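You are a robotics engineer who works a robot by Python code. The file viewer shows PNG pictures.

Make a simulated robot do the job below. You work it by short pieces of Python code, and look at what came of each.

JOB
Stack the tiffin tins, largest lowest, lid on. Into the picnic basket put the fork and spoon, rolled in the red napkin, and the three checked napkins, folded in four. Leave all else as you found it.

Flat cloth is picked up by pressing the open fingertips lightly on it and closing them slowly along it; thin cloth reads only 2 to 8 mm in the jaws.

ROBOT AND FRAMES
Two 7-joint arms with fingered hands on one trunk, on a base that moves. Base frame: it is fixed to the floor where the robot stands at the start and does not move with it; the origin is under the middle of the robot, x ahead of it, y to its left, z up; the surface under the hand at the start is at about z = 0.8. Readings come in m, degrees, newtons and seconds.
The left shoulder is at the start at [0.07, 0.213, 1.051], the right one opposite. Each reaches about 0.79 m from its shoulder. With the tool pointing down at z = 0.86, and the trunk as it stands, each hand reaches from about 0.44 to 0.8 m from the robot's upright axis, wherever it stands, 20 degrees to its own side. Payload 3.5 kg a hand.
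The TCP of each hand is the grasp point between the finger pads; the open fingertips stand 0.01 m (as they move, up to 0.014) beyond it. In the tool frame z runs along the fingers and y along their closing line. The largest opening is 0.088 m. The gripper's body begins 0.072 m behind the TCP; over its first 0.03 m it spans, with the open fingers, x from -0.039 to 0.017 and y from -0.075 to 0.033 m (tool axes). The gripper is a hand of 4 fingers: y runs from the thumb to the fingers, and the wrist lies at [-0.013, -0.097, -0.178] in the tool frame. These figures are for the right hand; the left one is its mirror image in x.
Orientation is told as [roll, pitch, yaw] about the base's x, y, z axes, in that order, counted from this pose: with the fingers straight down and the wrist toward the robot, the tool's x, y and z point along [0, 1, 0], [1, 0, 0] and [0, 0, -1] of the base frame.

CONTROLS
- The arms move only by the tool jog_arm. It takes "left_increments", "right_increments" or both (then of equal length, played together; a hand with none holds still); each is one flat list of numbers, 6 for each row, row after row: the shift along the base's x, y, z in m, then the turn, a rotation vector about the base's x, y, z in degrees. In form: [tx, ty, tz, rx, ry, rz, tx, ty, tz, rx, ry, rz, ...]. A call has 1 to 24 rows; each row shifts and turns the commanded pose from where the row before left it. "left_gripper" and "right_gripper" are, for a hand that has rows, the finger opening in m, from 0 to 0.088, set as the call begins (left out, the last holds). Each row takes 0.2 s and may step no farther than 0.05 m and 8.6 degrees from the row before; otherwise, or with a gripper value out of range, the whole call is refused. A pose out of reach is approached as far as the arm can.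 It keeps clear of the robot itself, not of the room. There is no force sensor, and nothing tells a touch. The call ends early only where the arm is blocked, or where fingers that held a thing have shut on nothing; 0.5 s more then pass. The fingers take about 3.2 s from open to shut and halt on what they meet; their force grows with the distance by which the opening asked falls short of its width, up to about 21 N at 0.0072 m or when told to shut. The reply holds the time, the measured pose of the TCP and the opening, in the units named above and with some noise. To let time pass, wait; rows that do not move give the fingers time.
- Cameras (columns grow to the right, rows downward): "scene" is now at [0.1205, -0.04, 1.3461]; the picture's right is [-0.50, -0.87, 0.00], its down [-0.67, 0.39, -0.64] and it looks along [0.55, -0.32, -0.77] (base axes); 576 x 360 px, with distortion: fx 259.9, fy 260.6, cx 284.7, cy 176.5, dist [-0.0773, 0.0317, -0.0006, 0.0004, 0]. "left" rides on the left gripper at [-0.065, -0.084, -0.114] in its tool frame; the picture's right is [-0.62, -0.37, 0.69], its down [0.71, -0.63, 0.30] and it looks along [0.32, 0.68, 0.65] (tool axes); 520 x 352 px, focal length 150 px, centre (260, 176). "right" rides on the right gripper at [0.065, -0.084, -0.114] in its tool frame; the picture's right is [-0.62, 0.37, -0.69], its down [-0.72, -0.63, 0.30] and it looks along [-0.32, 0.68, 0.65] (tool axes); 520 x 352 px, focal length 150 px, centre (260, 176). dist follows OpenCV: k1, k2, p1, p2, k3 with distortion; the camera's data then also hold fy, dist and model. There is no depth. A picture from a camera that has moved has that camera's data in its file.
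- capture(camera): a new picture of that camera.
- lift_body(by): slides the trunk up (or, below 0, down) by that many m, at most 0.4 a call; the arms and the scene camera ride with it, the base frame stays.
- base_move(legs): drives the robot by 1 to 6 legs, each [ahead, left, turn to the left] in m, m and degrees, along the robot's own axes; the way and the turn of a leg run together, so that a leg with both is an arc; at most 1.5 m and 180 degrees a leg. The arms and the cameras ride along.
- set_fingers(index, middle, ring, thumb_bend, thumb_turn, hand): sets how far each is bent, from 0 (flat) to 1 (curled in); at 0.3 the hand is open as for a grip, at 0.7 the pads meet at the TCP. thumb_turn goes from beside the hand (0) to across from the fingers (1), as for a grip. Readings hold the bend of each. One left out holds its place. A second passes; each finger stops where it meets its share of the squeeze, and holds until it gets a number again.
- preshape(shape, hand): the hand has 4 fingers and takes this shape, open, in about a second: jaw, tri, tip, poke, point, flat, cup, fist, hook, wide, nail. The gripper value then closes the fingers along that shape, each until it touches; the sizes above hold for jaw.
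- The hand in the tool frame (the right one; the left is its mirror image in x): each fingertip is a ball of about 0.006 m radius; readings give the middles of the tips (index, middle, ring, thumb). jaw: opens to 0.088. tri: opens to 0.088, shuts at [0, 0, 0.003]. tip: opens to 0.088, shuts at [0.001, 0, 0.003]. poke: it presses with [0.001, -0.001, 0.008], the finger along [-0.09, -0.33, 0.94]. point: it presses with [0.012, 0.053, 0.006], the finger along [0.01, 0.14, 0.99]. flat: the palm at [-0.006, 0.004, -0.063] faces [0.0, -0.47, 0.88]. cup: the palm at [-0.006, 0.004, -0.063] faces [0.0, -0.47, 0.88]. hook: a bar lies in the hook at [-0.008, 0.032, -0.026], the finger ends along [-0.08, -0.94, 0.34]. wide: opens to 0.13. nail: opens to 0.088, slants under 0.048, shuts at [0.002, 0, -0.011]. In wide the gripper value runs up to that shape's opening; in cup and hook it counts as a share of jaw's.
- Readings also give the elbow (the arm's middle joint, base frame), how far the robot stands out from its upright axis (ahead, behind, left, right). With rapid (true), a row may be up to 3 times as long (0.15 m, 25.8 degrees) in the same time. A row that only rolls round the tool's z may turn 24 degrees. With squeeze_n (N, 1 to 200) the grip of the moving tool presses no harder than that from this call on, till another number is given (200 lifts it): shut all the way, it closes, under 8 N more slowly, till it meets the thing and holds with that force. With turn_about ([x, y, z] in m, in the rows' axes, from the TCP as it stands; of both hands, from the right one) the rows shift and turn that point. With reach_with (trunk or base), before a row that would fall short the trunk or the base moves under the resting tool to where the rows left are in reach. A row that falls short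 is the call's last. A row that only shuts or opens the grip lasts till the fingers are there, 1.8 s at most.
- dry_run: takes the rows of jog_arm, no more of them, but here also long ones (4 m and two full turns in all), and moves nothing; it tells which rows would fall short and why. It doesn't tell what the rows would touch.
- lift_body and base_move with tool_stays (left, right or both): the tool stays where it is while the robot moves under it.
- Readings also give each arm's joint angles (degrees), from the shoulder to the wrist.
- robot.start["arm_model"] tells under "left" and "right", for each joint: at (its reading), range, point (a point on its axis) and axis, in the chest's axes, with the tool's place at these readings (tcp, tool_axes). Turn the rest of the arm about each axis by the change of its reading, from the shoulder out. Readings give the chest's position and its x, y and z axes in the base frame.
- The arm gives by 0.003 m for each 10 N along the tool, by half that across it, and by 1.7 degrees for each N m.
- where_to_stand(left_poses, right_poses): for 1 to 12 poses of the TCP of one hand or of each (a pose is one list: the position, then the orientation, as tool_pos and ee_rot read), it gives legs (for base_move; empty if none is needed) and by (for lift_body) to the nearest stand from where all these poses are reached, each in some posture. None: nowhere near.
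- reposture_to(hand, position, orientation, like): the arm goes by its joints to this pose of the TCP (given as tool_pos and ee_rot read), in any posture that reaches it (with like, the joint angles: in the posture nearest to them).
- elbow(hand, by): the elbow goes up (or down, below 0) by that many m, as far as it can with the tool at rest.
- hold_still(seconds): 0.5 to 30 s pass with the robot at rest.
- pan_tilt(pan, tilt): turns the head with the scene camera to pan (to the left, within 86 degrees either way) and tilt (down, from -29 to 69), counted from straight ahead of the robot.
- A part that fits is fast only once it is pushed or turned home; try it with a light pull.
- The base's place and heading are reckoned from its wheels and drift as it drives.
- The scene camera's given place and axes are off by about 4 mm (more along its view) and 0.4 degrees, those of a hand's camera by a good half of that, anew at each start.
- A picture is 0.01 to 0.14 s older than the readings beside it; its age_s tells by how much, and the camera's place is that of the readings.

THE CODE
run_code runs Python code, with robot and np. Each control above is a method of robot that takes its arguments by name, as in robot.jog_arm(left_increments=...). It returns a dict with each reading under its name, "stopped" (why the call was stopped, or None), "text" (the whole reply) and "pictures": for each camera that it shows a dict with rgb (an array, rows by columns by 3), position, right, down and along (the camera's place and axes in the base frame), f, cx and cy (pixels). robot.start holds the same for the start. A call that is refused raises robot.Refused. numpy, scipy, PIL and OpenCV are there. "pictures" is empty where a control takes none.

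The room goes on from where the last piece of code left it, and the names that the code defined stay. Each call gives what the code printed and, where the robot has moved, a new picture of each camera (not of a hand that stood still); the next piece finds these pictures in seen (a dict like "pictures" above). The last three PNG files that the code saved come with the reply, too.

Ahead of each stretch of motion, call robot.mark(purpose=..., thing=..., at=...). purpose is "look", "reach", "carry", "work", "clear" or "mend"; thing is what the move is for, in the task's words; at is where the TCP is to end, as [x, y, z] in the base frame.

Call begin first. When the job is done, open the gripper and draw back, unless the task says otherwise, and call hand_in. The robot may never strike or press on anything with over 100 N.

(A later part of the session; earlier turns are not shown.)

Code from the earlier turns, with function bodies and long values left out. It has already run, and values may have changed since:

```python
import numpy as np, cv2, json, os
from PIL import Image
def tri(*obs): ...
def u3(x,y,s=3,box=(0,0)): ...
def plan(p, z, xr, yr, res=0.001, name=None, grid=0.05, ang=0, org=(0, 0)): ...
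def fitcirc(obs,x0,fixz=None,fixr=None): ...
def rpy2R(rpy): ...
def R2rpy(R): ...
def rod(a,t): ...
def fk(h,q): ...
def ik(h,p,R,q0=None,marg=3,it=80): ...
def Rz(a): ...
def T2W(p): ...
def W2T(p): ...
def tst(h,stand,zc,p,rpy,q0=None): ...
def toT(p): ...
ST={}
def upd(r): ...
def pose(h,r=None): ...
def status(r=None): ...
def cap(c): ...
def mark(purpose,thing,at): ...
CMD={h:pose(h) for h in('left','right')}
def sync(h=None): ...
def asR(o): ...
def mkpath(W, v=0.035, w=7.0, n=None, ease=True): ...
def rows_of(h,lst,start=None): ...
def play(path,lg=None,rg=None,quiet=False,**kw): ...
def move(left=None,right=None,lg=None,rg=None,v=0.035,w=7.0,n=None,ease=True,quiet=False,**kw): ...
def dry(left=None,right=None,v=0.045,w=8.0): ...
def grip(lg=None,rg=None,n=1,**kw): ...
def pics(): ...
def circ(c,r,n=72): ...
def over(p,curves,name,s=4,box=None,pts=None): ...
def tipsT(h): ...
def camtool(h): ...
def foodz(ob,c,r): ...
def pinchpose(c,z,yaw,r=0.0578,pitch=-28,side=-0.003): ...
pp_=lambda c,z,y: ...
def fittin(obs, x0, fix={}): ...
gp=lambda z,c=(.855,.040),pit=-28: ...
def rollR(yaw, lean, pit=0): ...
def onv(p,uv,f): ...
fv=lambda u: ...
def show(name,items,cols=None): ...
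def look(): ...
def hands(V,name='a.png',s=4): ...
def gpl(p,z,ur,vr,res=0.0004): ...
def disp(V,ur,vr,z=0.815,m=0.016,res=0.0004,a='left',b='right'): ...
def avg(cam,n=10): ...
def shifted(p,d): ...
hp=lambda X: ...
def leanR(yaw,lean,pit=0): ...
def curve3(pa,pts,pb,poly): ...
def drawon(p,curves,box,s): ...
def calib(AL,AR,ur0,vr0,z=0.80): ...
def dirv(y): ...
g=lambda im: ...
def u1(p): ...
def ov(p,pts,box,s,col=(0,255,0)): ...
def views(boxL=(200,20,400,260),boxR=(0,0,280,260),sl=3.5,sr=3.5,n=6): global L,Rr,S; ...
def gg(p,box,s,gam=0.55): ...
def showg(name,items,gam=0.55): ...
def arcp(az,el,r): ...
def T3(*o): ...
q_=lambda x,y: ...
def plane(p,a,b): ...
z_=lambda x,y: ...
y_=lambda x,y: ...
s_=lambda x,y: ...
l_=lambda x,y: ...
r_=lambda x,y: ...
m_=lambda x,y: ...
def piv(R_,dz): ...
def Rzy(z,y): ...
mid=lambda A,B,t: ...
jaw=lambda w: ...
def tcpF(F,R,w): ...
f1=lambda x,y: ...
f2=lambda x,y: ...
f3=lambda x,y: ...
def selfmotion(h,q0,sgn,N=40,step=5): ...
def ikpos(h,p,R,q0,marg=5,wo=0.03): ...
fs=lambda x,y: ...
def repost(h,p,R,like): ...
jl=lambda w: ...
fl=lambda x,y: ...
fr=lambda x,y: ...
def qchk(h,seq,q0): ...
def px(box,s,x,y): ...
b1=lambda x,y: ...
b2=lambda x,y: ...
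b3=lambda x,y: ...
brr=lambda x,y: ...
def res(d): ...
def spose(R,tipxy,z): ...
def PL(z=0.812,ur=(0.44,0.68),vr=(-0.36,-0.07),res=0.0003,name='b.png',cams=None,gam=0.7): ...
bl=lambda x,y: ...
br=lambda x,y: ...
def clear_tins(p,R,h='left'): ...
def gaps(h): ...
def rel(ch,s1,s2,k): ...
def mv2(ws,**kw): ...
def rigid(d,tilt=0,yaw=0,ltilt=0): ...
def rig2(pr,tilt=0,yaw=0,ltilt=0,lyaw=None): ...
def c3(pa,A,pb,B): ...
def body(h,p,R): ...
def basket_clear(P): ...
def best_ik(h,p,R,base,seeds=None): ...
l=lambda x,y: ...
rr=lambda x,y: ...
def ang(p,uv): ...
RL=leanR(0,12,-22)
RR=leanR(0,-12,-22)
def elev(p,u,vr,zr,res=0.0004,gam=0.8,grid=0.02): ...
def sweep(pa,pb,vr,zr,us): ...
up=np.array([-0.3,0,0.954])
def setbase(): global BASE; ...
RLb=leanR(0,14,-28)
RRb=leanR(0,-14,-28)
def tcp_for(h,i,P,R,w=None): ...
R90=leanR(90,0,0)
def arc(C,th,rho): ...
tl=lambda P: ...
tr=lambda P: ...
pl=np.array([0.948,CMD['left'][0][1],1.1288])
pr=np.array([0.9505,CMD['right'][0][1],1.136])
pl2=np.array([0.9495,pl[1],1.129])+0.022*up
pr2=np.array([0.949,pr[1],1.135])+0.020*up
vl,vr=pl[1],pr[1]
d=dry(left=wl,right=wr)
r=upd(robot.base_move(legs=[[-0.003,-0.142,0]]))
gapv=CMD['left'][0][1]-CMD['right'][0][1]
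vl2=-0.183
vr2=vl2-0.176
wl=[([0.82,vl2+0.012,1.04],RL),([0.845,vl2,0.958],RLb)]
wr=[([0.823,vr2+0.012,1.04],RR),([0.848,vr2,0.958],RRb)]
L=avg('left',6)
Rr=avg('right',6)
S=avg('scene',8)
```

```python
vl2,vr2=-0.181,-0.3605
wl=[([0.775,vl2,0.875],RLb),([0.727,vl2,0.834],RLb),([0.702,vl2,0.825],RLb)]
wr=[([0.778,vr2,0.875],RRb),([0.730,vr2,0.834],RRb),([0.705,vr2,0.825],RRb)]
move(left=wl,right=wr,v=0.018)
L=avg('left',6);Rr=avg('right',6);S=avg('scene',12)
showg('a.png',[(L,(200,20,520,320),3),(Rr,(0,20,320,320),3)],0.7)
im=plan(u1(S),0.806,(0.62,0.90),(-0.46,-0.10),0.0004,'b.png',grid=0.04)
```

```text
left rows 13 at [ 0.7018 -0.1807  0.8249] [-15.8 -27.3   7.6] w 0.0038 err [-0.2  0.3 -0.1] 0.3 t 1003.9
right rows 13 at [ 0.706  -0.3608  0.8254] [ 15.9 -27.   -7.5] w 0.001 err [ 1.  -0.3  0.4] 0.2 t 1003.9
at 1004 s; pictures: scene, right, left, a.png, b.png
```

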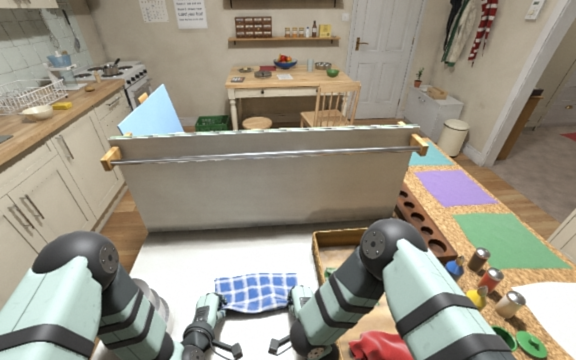

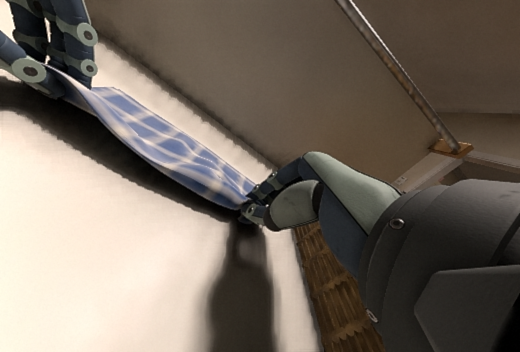

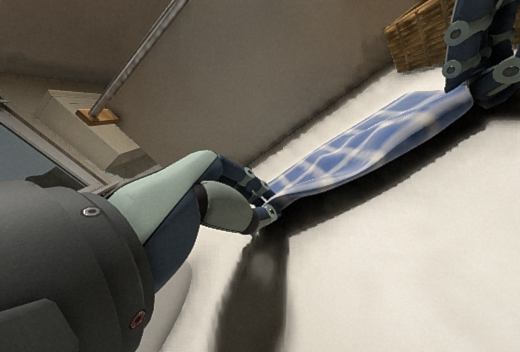

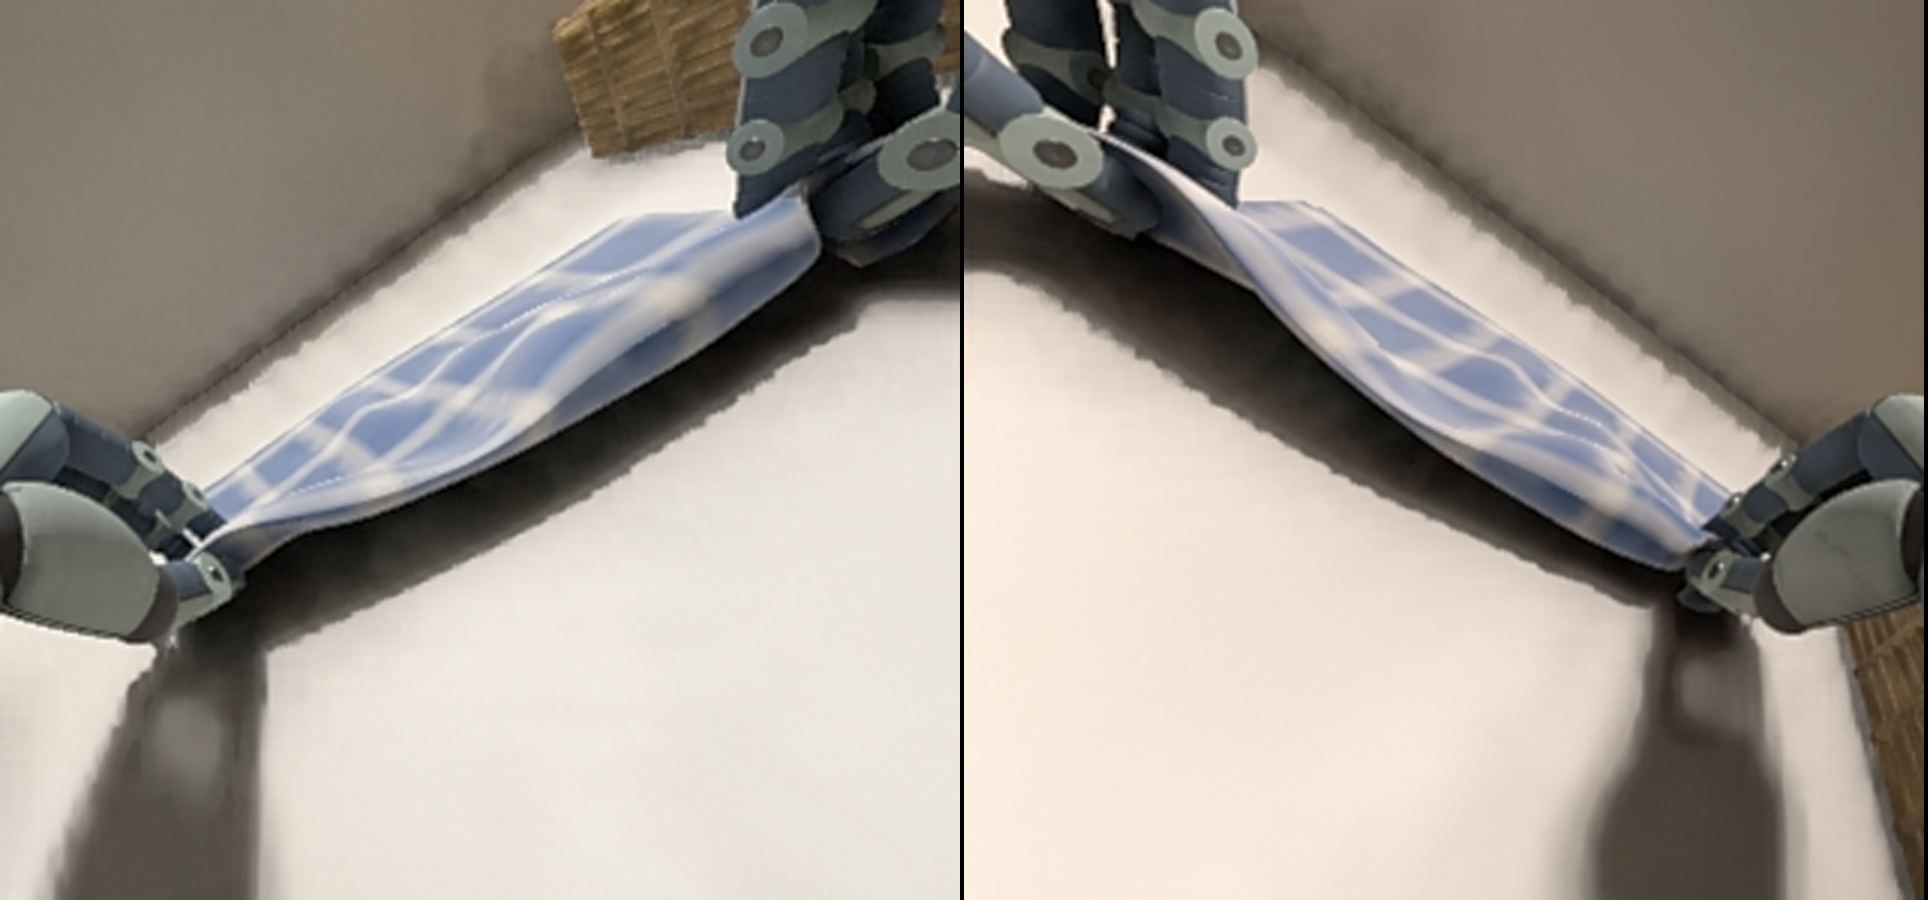

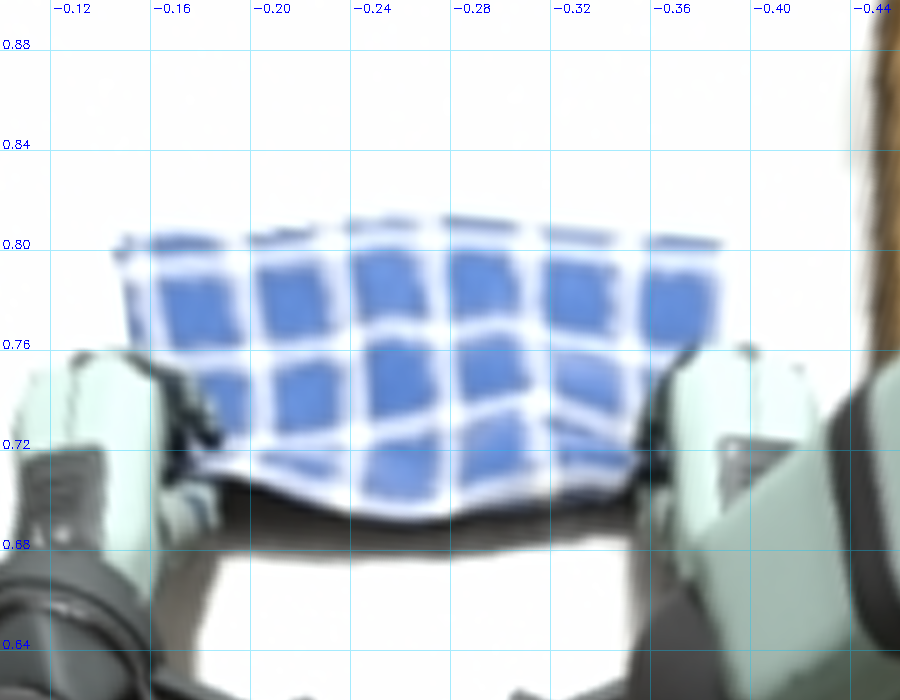

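```python
mark('clear','blue checked napkin',[0.77,-0.14,0.975])
move(left=[([0.697,vl2,0.828],RLb)],right=[([0.700,vr2,0.828],RRb)],lg=0.03,rg=0.03,n=4,ease=False)
wl=[([0.670,vl2,0.828],leanR(0,14,-18)),([0.670,-0.180,0.87],leanR(-4,14,-10)),([0.71,-0.16,0.93],leanR(-5,11,-10)),([0.77,-0.14,0.975],leanR(-5,8,-10))]
wr=[([0.674,vr2,0.828],leanR(0,-14,-18)),([0.674,-0.355,0.87],leanR(8,-12,-10)),([0.71,-0.335,0.905],leanR(45,-6,-5)),([0.745,-0.30,0.90],leanR(82,0,0))]
mark('reach','blue checked napkin',wr[-1][0])
move(left=wl,right=wr,rg=0.042,v=0.025,w=8)
L=avg('left',8);Rr=avg('right',8);S=avg('scene',12)
ims=[plan(u1(p),0.806,(0.63,0.87),(-0.44,-0.10),0.00054,grid=0.04) for p in(S,L,Rr)]
Image.fromarray(np.hstack(ims)).save('a.png')
showg('b.png',[(L,(260,130,520,352),3.5),(Rr,(80,100,300,320),3.5)],0.7)
```

```text
left rows 4 at [ 0.6978 -0.1809  0.8279] [-15.8 -27.3   7.5] w 0.0304 err [ 0.8  0.1 -0.1] 0.3 t 1005.8
right rows 4 at [ 0.7002 -0.3601  0.8281] [ 15.8 -27.   -7.5] w 0.0287 err [0.2 0.4 0.1] 0.2 t 1005.8
left rows 14 at [ 0.7702 -0.1389  0.9744] [ -8.2 -10.1  -3.7] w 0.0304 err [ 0.2  1.1 -0.6] 0.2 t 1009.7
right rows 14 at [ 0.7456 -0.299   0.9002] [ 0.   0.1 81.8] w 0.0406 err [0.6 1.  0.2] 0.2 t 1009.7
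at 1010 s; pictures: scene, right, left, a.png, b.png
```

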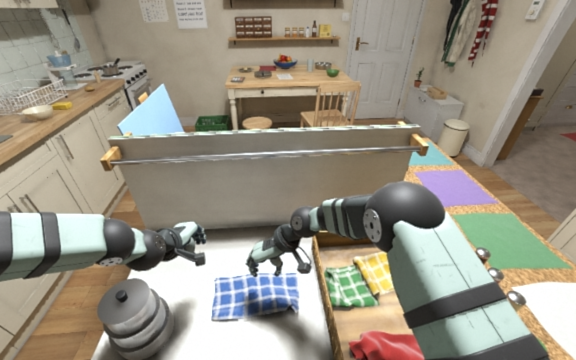

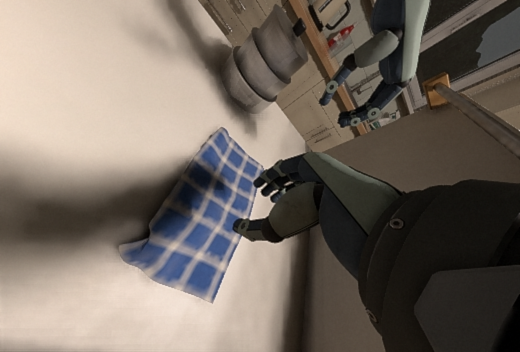

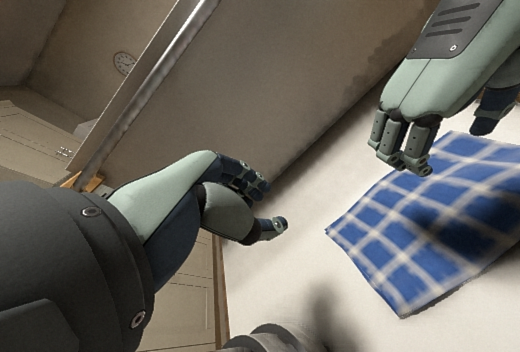

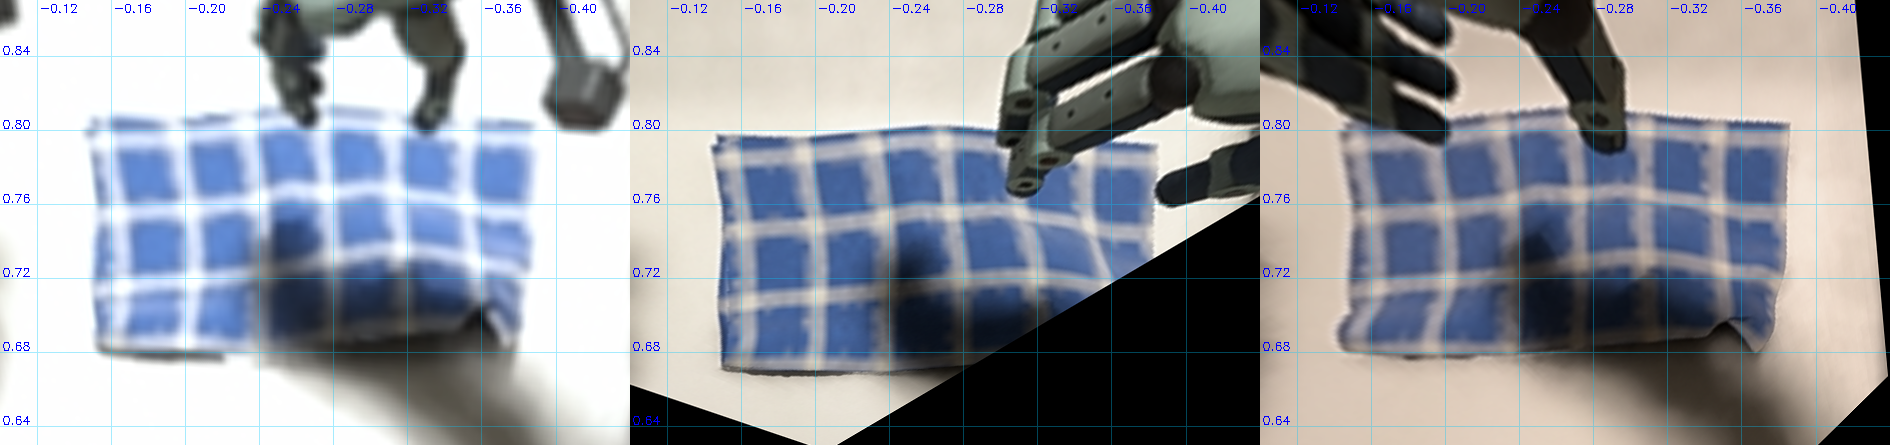

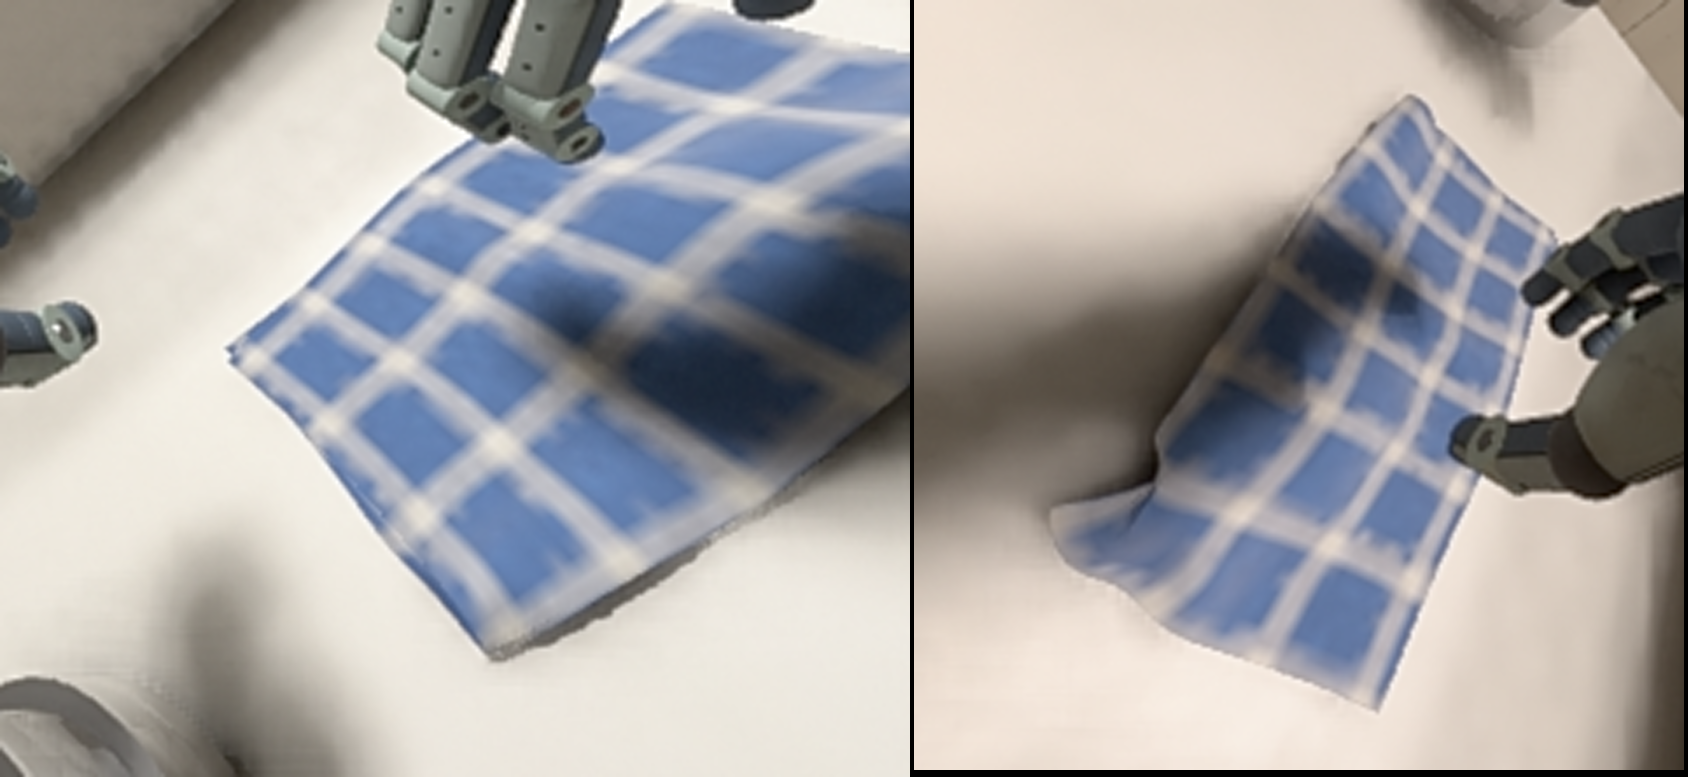

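```python
pp=np.array([0.743,-0.264,0.8097])
move(right=[(pp+[0,-0.003,0.03],R90),(pp+[0,0,0.008],R90)],v=0.02)
move(right=[(pp,R90)],n=2,ease=False)
T_=tipsT('right');print(T_)
e=pose('right')[0][2]-pp[2]
if 0.0015<e<0.005:
    mark('work','blue checked napkin',pp)
    move(right=[(pp+[0,0,0.0005],R90)],rg=0,squeeze_n=10,n=7,ease=False)
    print(tipsT('right'),gaps('right')[0])
L=avg('left',8);Rr=avg('right',8)
ims=[plan(u1(p),0.808,(0.63,0.87),(-0.44,-0.10),0.00054,grid=0.04) for p in(L,Rr)]
Image.fromarray(np.hstack(ims)).save('a.png')
showg('b.png',[(L,(300,130,520,352),3.5),(Rr,(120,100,340,320),3.5)],0.6)
```

```text
right rows 6 at [ 0.7436 -0.2637  0.8179] [ 0.2  0.  89.8] w 0.0406 err [0.6 0.3 0.2] 0.3 t 1011.4
right rows 2 at [ 0.7444 -0.2629  0.8128] [-0.  -0.3 89.8] w 0.0409 err [1.4 1.1 3.1] 0.4 t 1012.2
[[ 0.7396 -0.2351  0.8108]
 [ 0.7532 -0.2371  0.8101]
 [ 0.7676 -0.2358  0.8127]
 [ 0.7442 -0.2906  0.8104]]
right rows 7 at [ 0.745  -0.263   0.8134] [ 0.  -0.1 89.8] w 0.0 err [2.  1.  3.2] 0.2 t 1015.9
[[ 0.74   -0.2609  0.8104]
 [ 0.7541 -0.2602  0.8091]
 [ 0.768  -0.2643  0.8123]
 [ 0.7437 -0.2739  0.8098]] [0.0016 0.0052 0.0143]
at 1016 s; pictures: scene, right, a.png, b.png
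```

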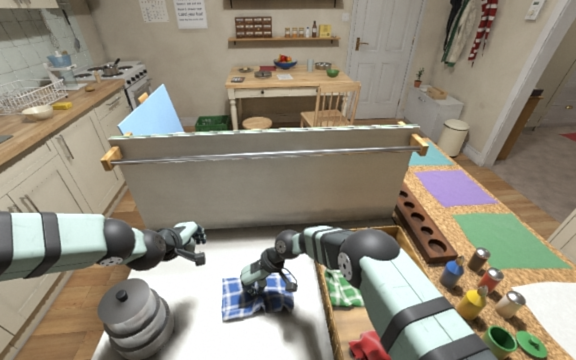

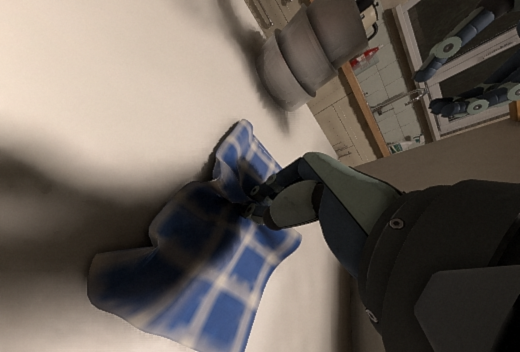

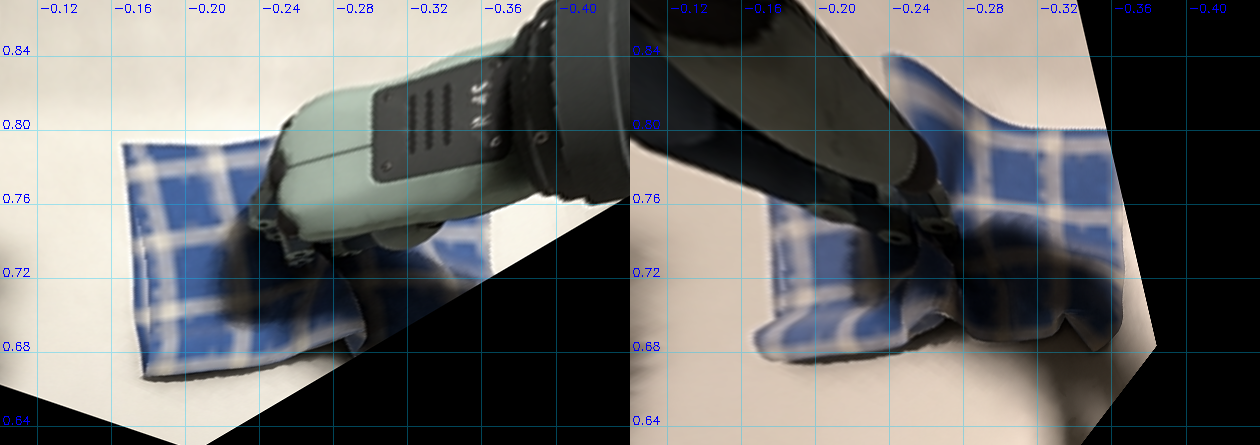

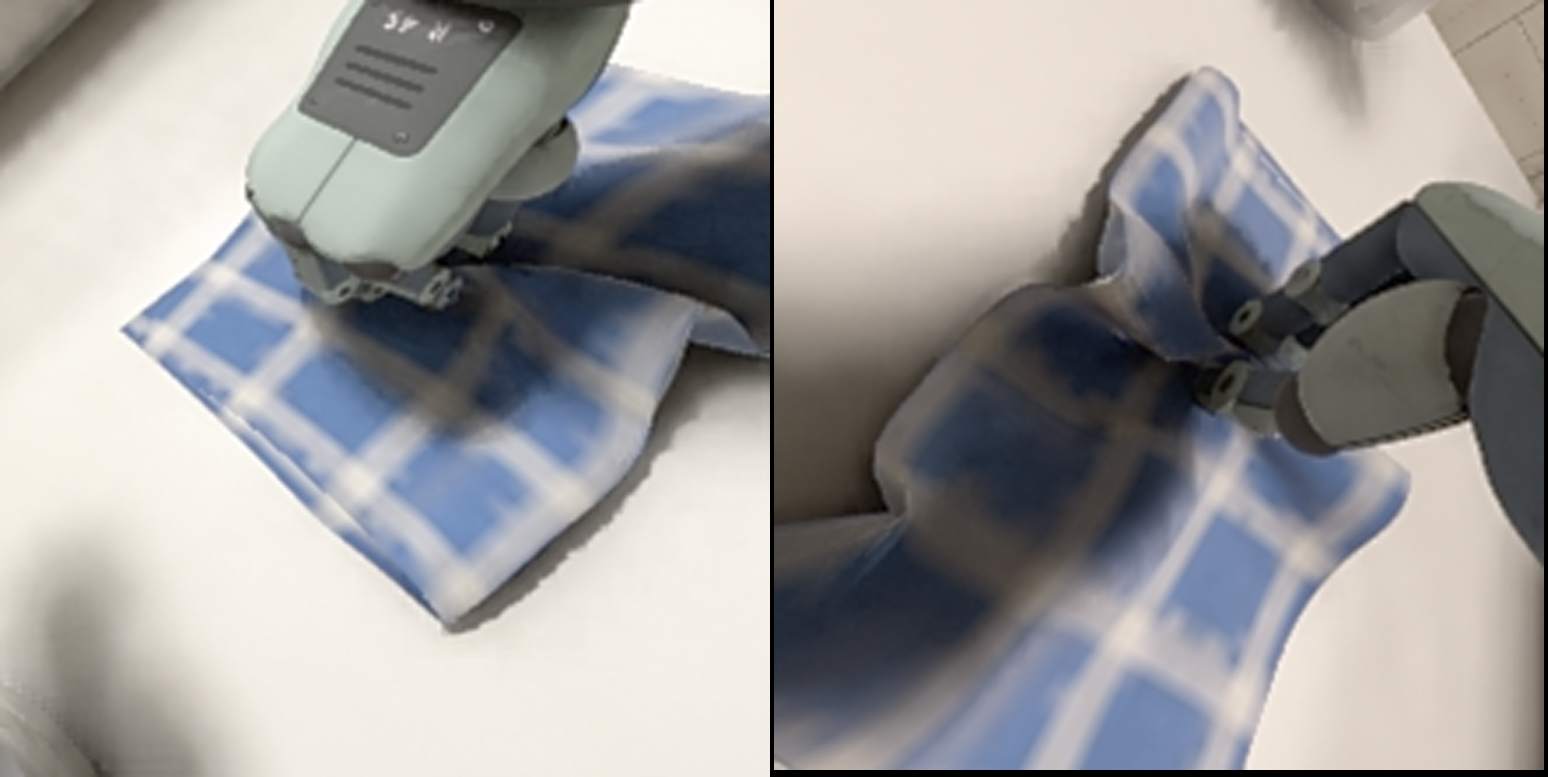

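```python
mark('work','blue checked napkin',pp+[0.0,-0.025,0.17])
move(right=[(pp+[0,0,0.05],R90)],v=0.012,squeeze_n=12)
L1=avg('left',4);R1=avg('right',4)
move(right=[(pp+[0.0,-0.025,0.17],leanR(86,0,0))],v=0.022)
print(gaps('right')[0])
L=avg('left',8);Rr=avg('right',8);S=avg('scene',12)
showg('a.png',[(L1,(260,60,520,352),3),(R1,(60,60,340,352),3)],0.6)
showg('b.png',[(L,(300,0,520,260),3),(Rr,(110,110,330,330),3.3),(S,(220,210,320,330),5)],0.6)
```

```text
right rows 6 at [ 0.7441 -0.2638  0.8593] [ 0.2  0.  89.8] w 0.0 err [ 1.1  0.2 -0.4] 0.3 t 1017.4
right rows 7 at [ 0.7446 -0.2884  0.9796] [ 0.2  0.2 86.1] w 0.0 err [ 1.6  0.6 -0.1] 0.3 t 1019.4
[-0.0001  0.0025  0.0115]
at 1020 s; pictures: scene, right, a.png, b.png
```

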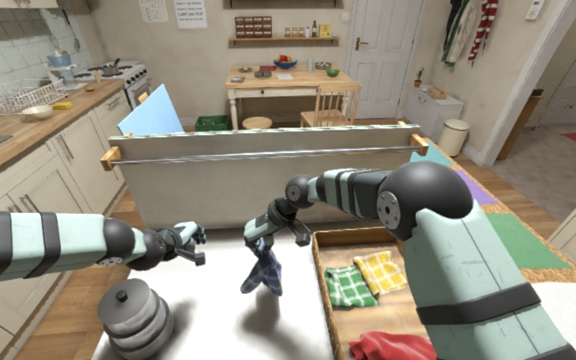

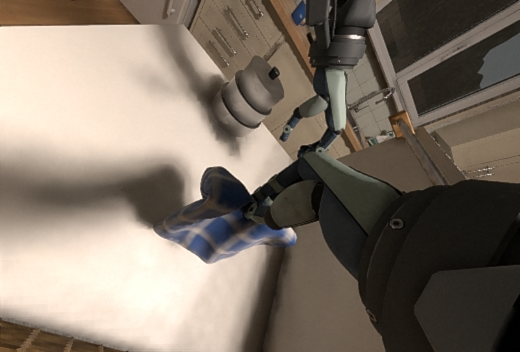

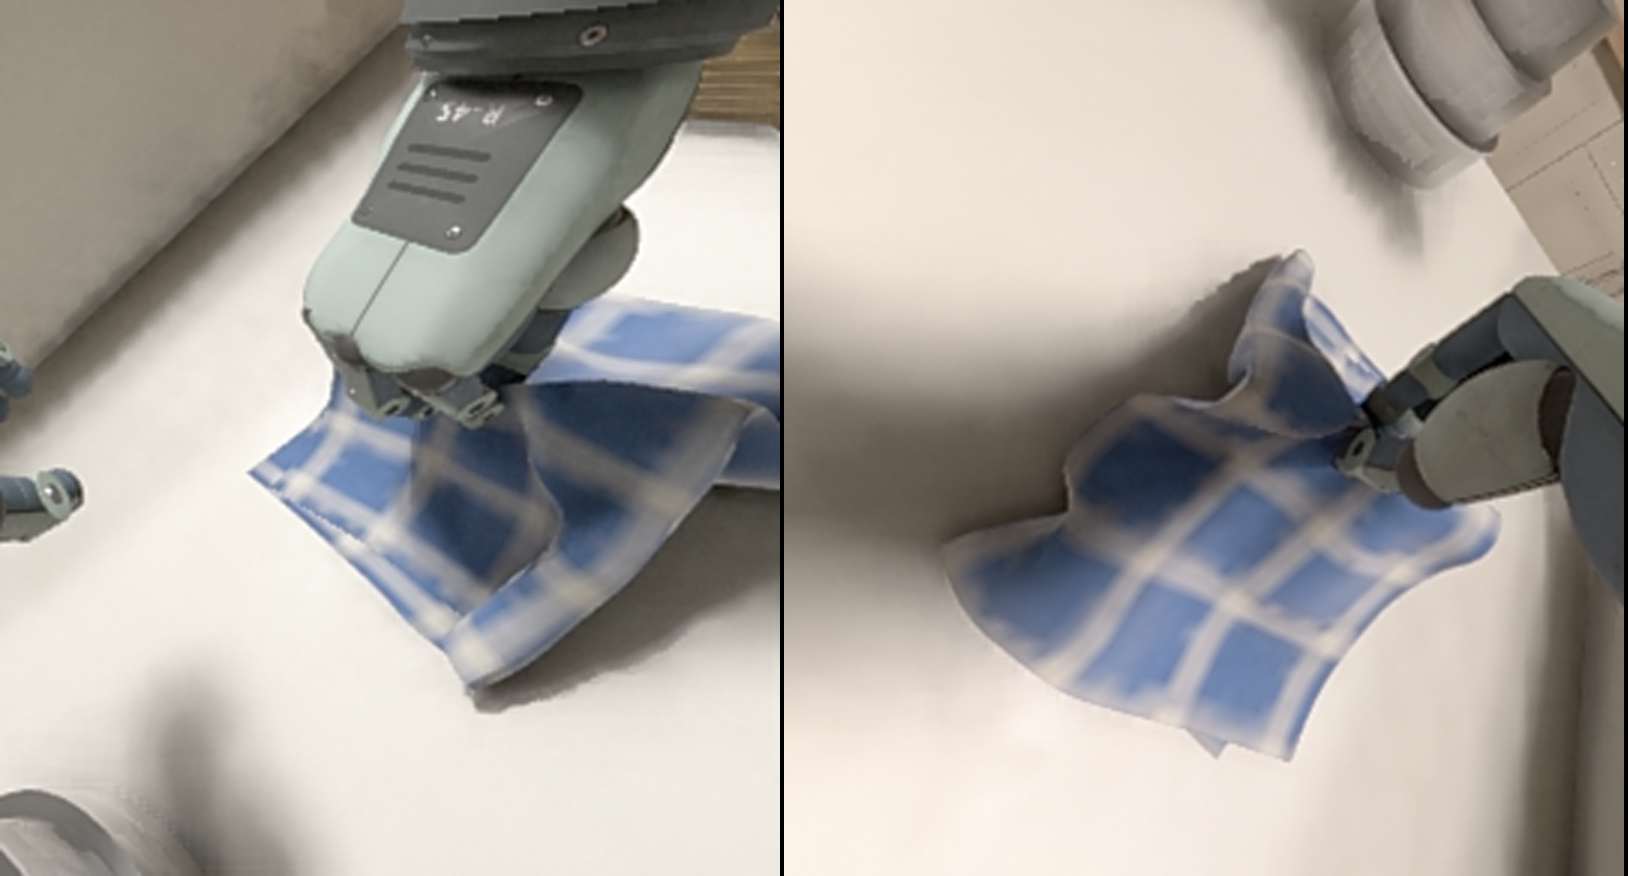

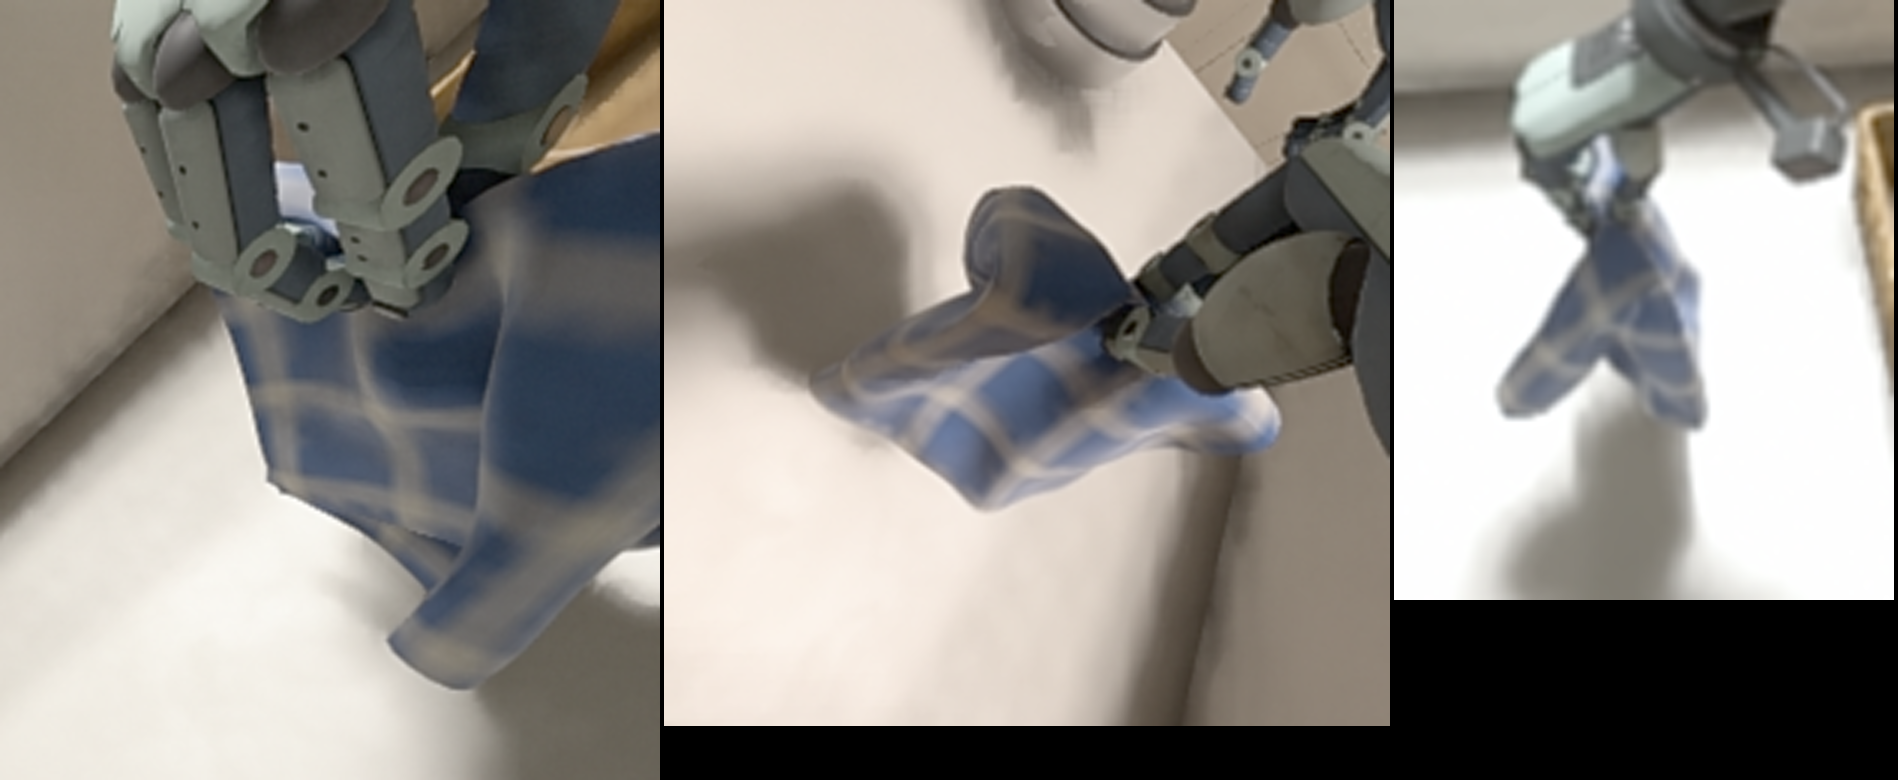

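```python
plan(u1(S),0.808,(0.52,0.92),(-0.78,-0.42),0.0005,'a.png',grid=0.04)
print('TCP',pose('right')[0])
print('L foldcorner',tri((L,(300+425/3,675/3)),(S,(220+(1510-1394)/5,210+410/5))))
print('R foldcorner',tri((Rr,(110+(812-664)/3.3,110+380/3.3)),(S,(220+(1680-1394)/5,210+425/5))))
print('R apex',tri((Rr,(110+(988-664)/3.3,110+510/3.3)),(S,(220+(1703-1394)/5,210+385/5))))
showg('b.png',[(S,(232,235,292,305),14)],0.6)
```

```text
TCP [ 0.7446 -0.2884  0.9796]
L foldcorner (array([ 0.7016, -0.2395,  0.8866]), [0.0042, 0.0042])
R foldcorner (array([ 0.6993, -0.328 ,  0.869 ]), [0.0019, 0.0019])
R apex (array([ 0.8264, -0.3336,  0.7411]), [0.0258, 0.0258])
at 1020 s; pictures: a.png, b.png
```

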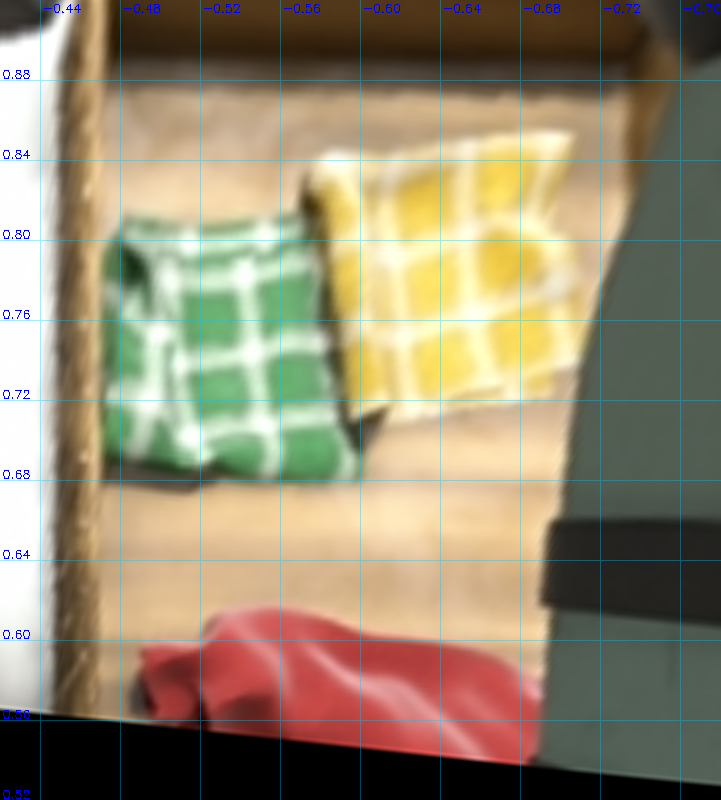

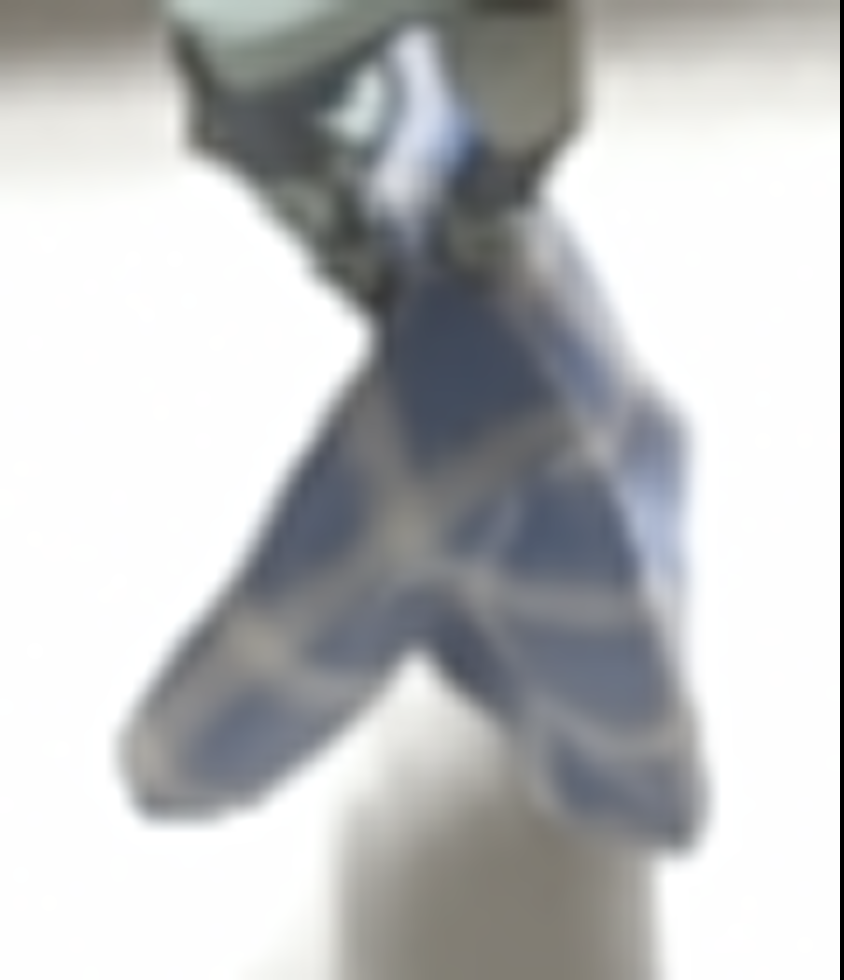

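```python
vt=-0.66
wr=[([0.76,-0.39,1.03],leanR(58,0,-4)),([0.785,-0.58,1.02],leanR(12,0,-16)),([0.792,vt,0.955],leanR(0,0,-27))]
w2=[([0.785,vt,0.932],leanR(0,0,-30)),([0.75,vt,0.921],leanR(0,0,-30)),([0.71,vt,0.90],leanR(0,0,-26)),([0.675,vt,0.872],leanR(0,0,-20)),([0.655,vt,0.85],leanR(0,0,-14)),([0.645,vt,0.833],leanR(0,0,-10))]
qchk('right',wr+w2,ST['right_joint angles']);d=dry(right=wr+w2)
if 'every row' in d['text']:
    mark('carry','blue checked napkin',w2[-1][0])
    move(right=wr,v=0.03,w=7)
    Rr=avg('right',8);S=avg('scene',8)
    showg('b.png',[(Rr,(90,120,330,330),4),(S,(330,210,450,330),7)],0.6)
```

```text
[138.   2.  -0.  91. -36. -20. -39.] 0.0001 [ 0.49 -0.53  1.37]
[144.  15. -13. 107. -23.  12. -28.] 0.0 [ 0.46 -0.6   1.38]
[131.  26. -16. 105. -30.  34. -36.] 0.0001 [ 0.48 -0.66  1.32]
[126.  29. -15. 105. -37.  39. -42.] 0.0001 [ 0.49 -0.67  1.3 ]
[125.  31. -19. 111. -46.  43. -52.] 0.0002 [ 0.49 -0.68  1.29]
[124.  32. -22. 116. -51.  43. -58.] 0.0001 [ 0.48 -0.68  1.29]
[123.  33. -24. 119. -50.  42. -59.] 0.0 [ 0.49 -0.69  1.28]
[122.  31. -25. 120. -45.  40. -54.] 0.0001 [ 0.49 -0.68  1.28]
[120.  29. -24. 119. -41.  38. -50.] 0.0 [ 0.5  -0.67  1.27]
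every row is in reach
right fingertips at the last pose, as now bent (base frame): [[0.523, -0.762, 0.83], [0.521, -0.774, 0.83], [0.514, -0.786, 0.832], [0.51, -0.763, 0.829]]
right rows 16 at [ 0.7936 -0.6592  0.9552] [  0.3 -27.   -0.1] w 0.0 err [1.6 0.8 0.2] 0.3 t 1024.8
at 1025 s; pictures: scene, right, b.png
```

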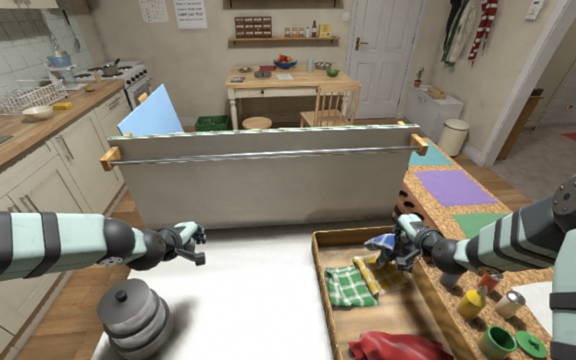

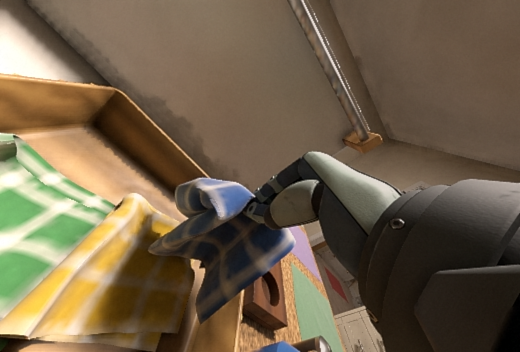

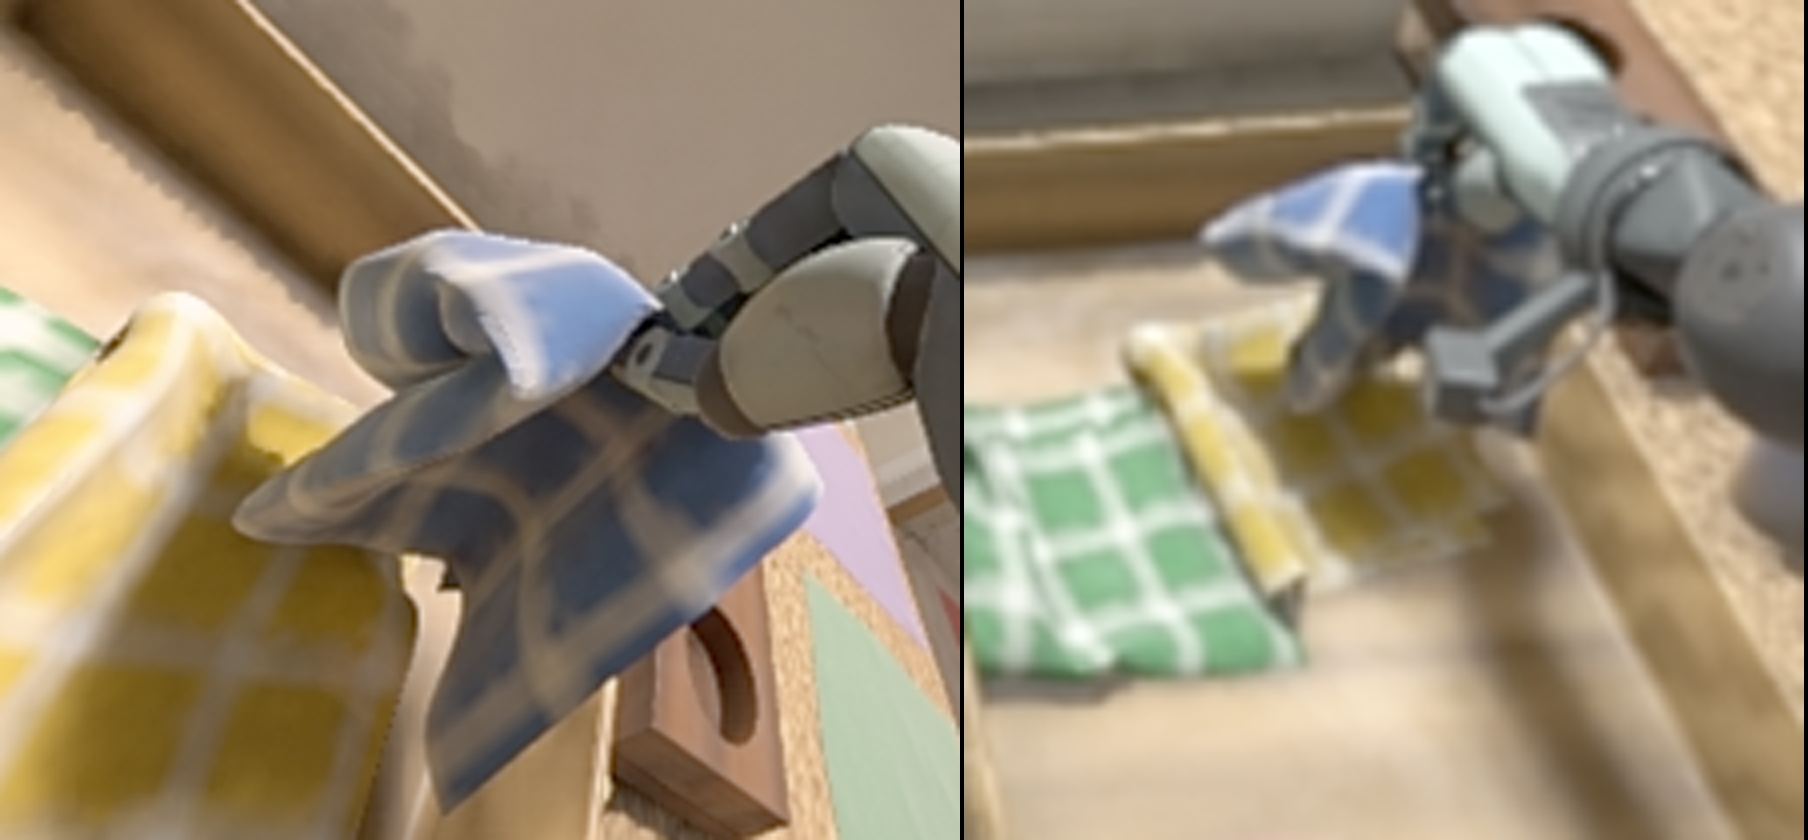

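```python
Rp=lambda x,y:(90+x/4,120+y/4);Sp=lambda x,y:(330+(x-964)/7,210+y/7)
for nm,a,b in(('near fold',(237,520),(1300,405)),('near hem',(445,812),(1530,438)),('far fold',(345,280),(1215,262)),('far fold top',(445,232),(1205,238)),('ridge fold end',(525,395),(1400,280))):
    X,e=tri((Rr,Rp(*a)),(S,Sp(*b)));print(nm,X,(X-pose('right')[0]).round(3),e)
Rr=avg('right',16);S=avg('scene',20)
showg('b.png',[(Rr,(135,160,305,335),5.5),(S,(358,225,422,280),15)],0.5)
```

```text
near fold [ 0.7802 -0.6311  0.8305] [-0.013  0.028 -0.125] [0.0018, 0.0018]
near hem [ 0.738  -0.7086  0.8534] [-0.056 -0.049 -0.102] [0.0012, 0.0012]
far fold [ 0.8223 -0.6008  0.8783] [ 0.029  0.058 -0.077] [0.0033, 0.0033]
far fold top [ 0.8199 -0.5995  0.9078] [ 0.026  0.06  -0.047] [0.0148, 0.0148]
ridge fold end [ 0.741  -0.6277  0.9589] [-0.053  0.031  0.004] [0.002, 0.002]
at 1025 s; pictures: b.png
```

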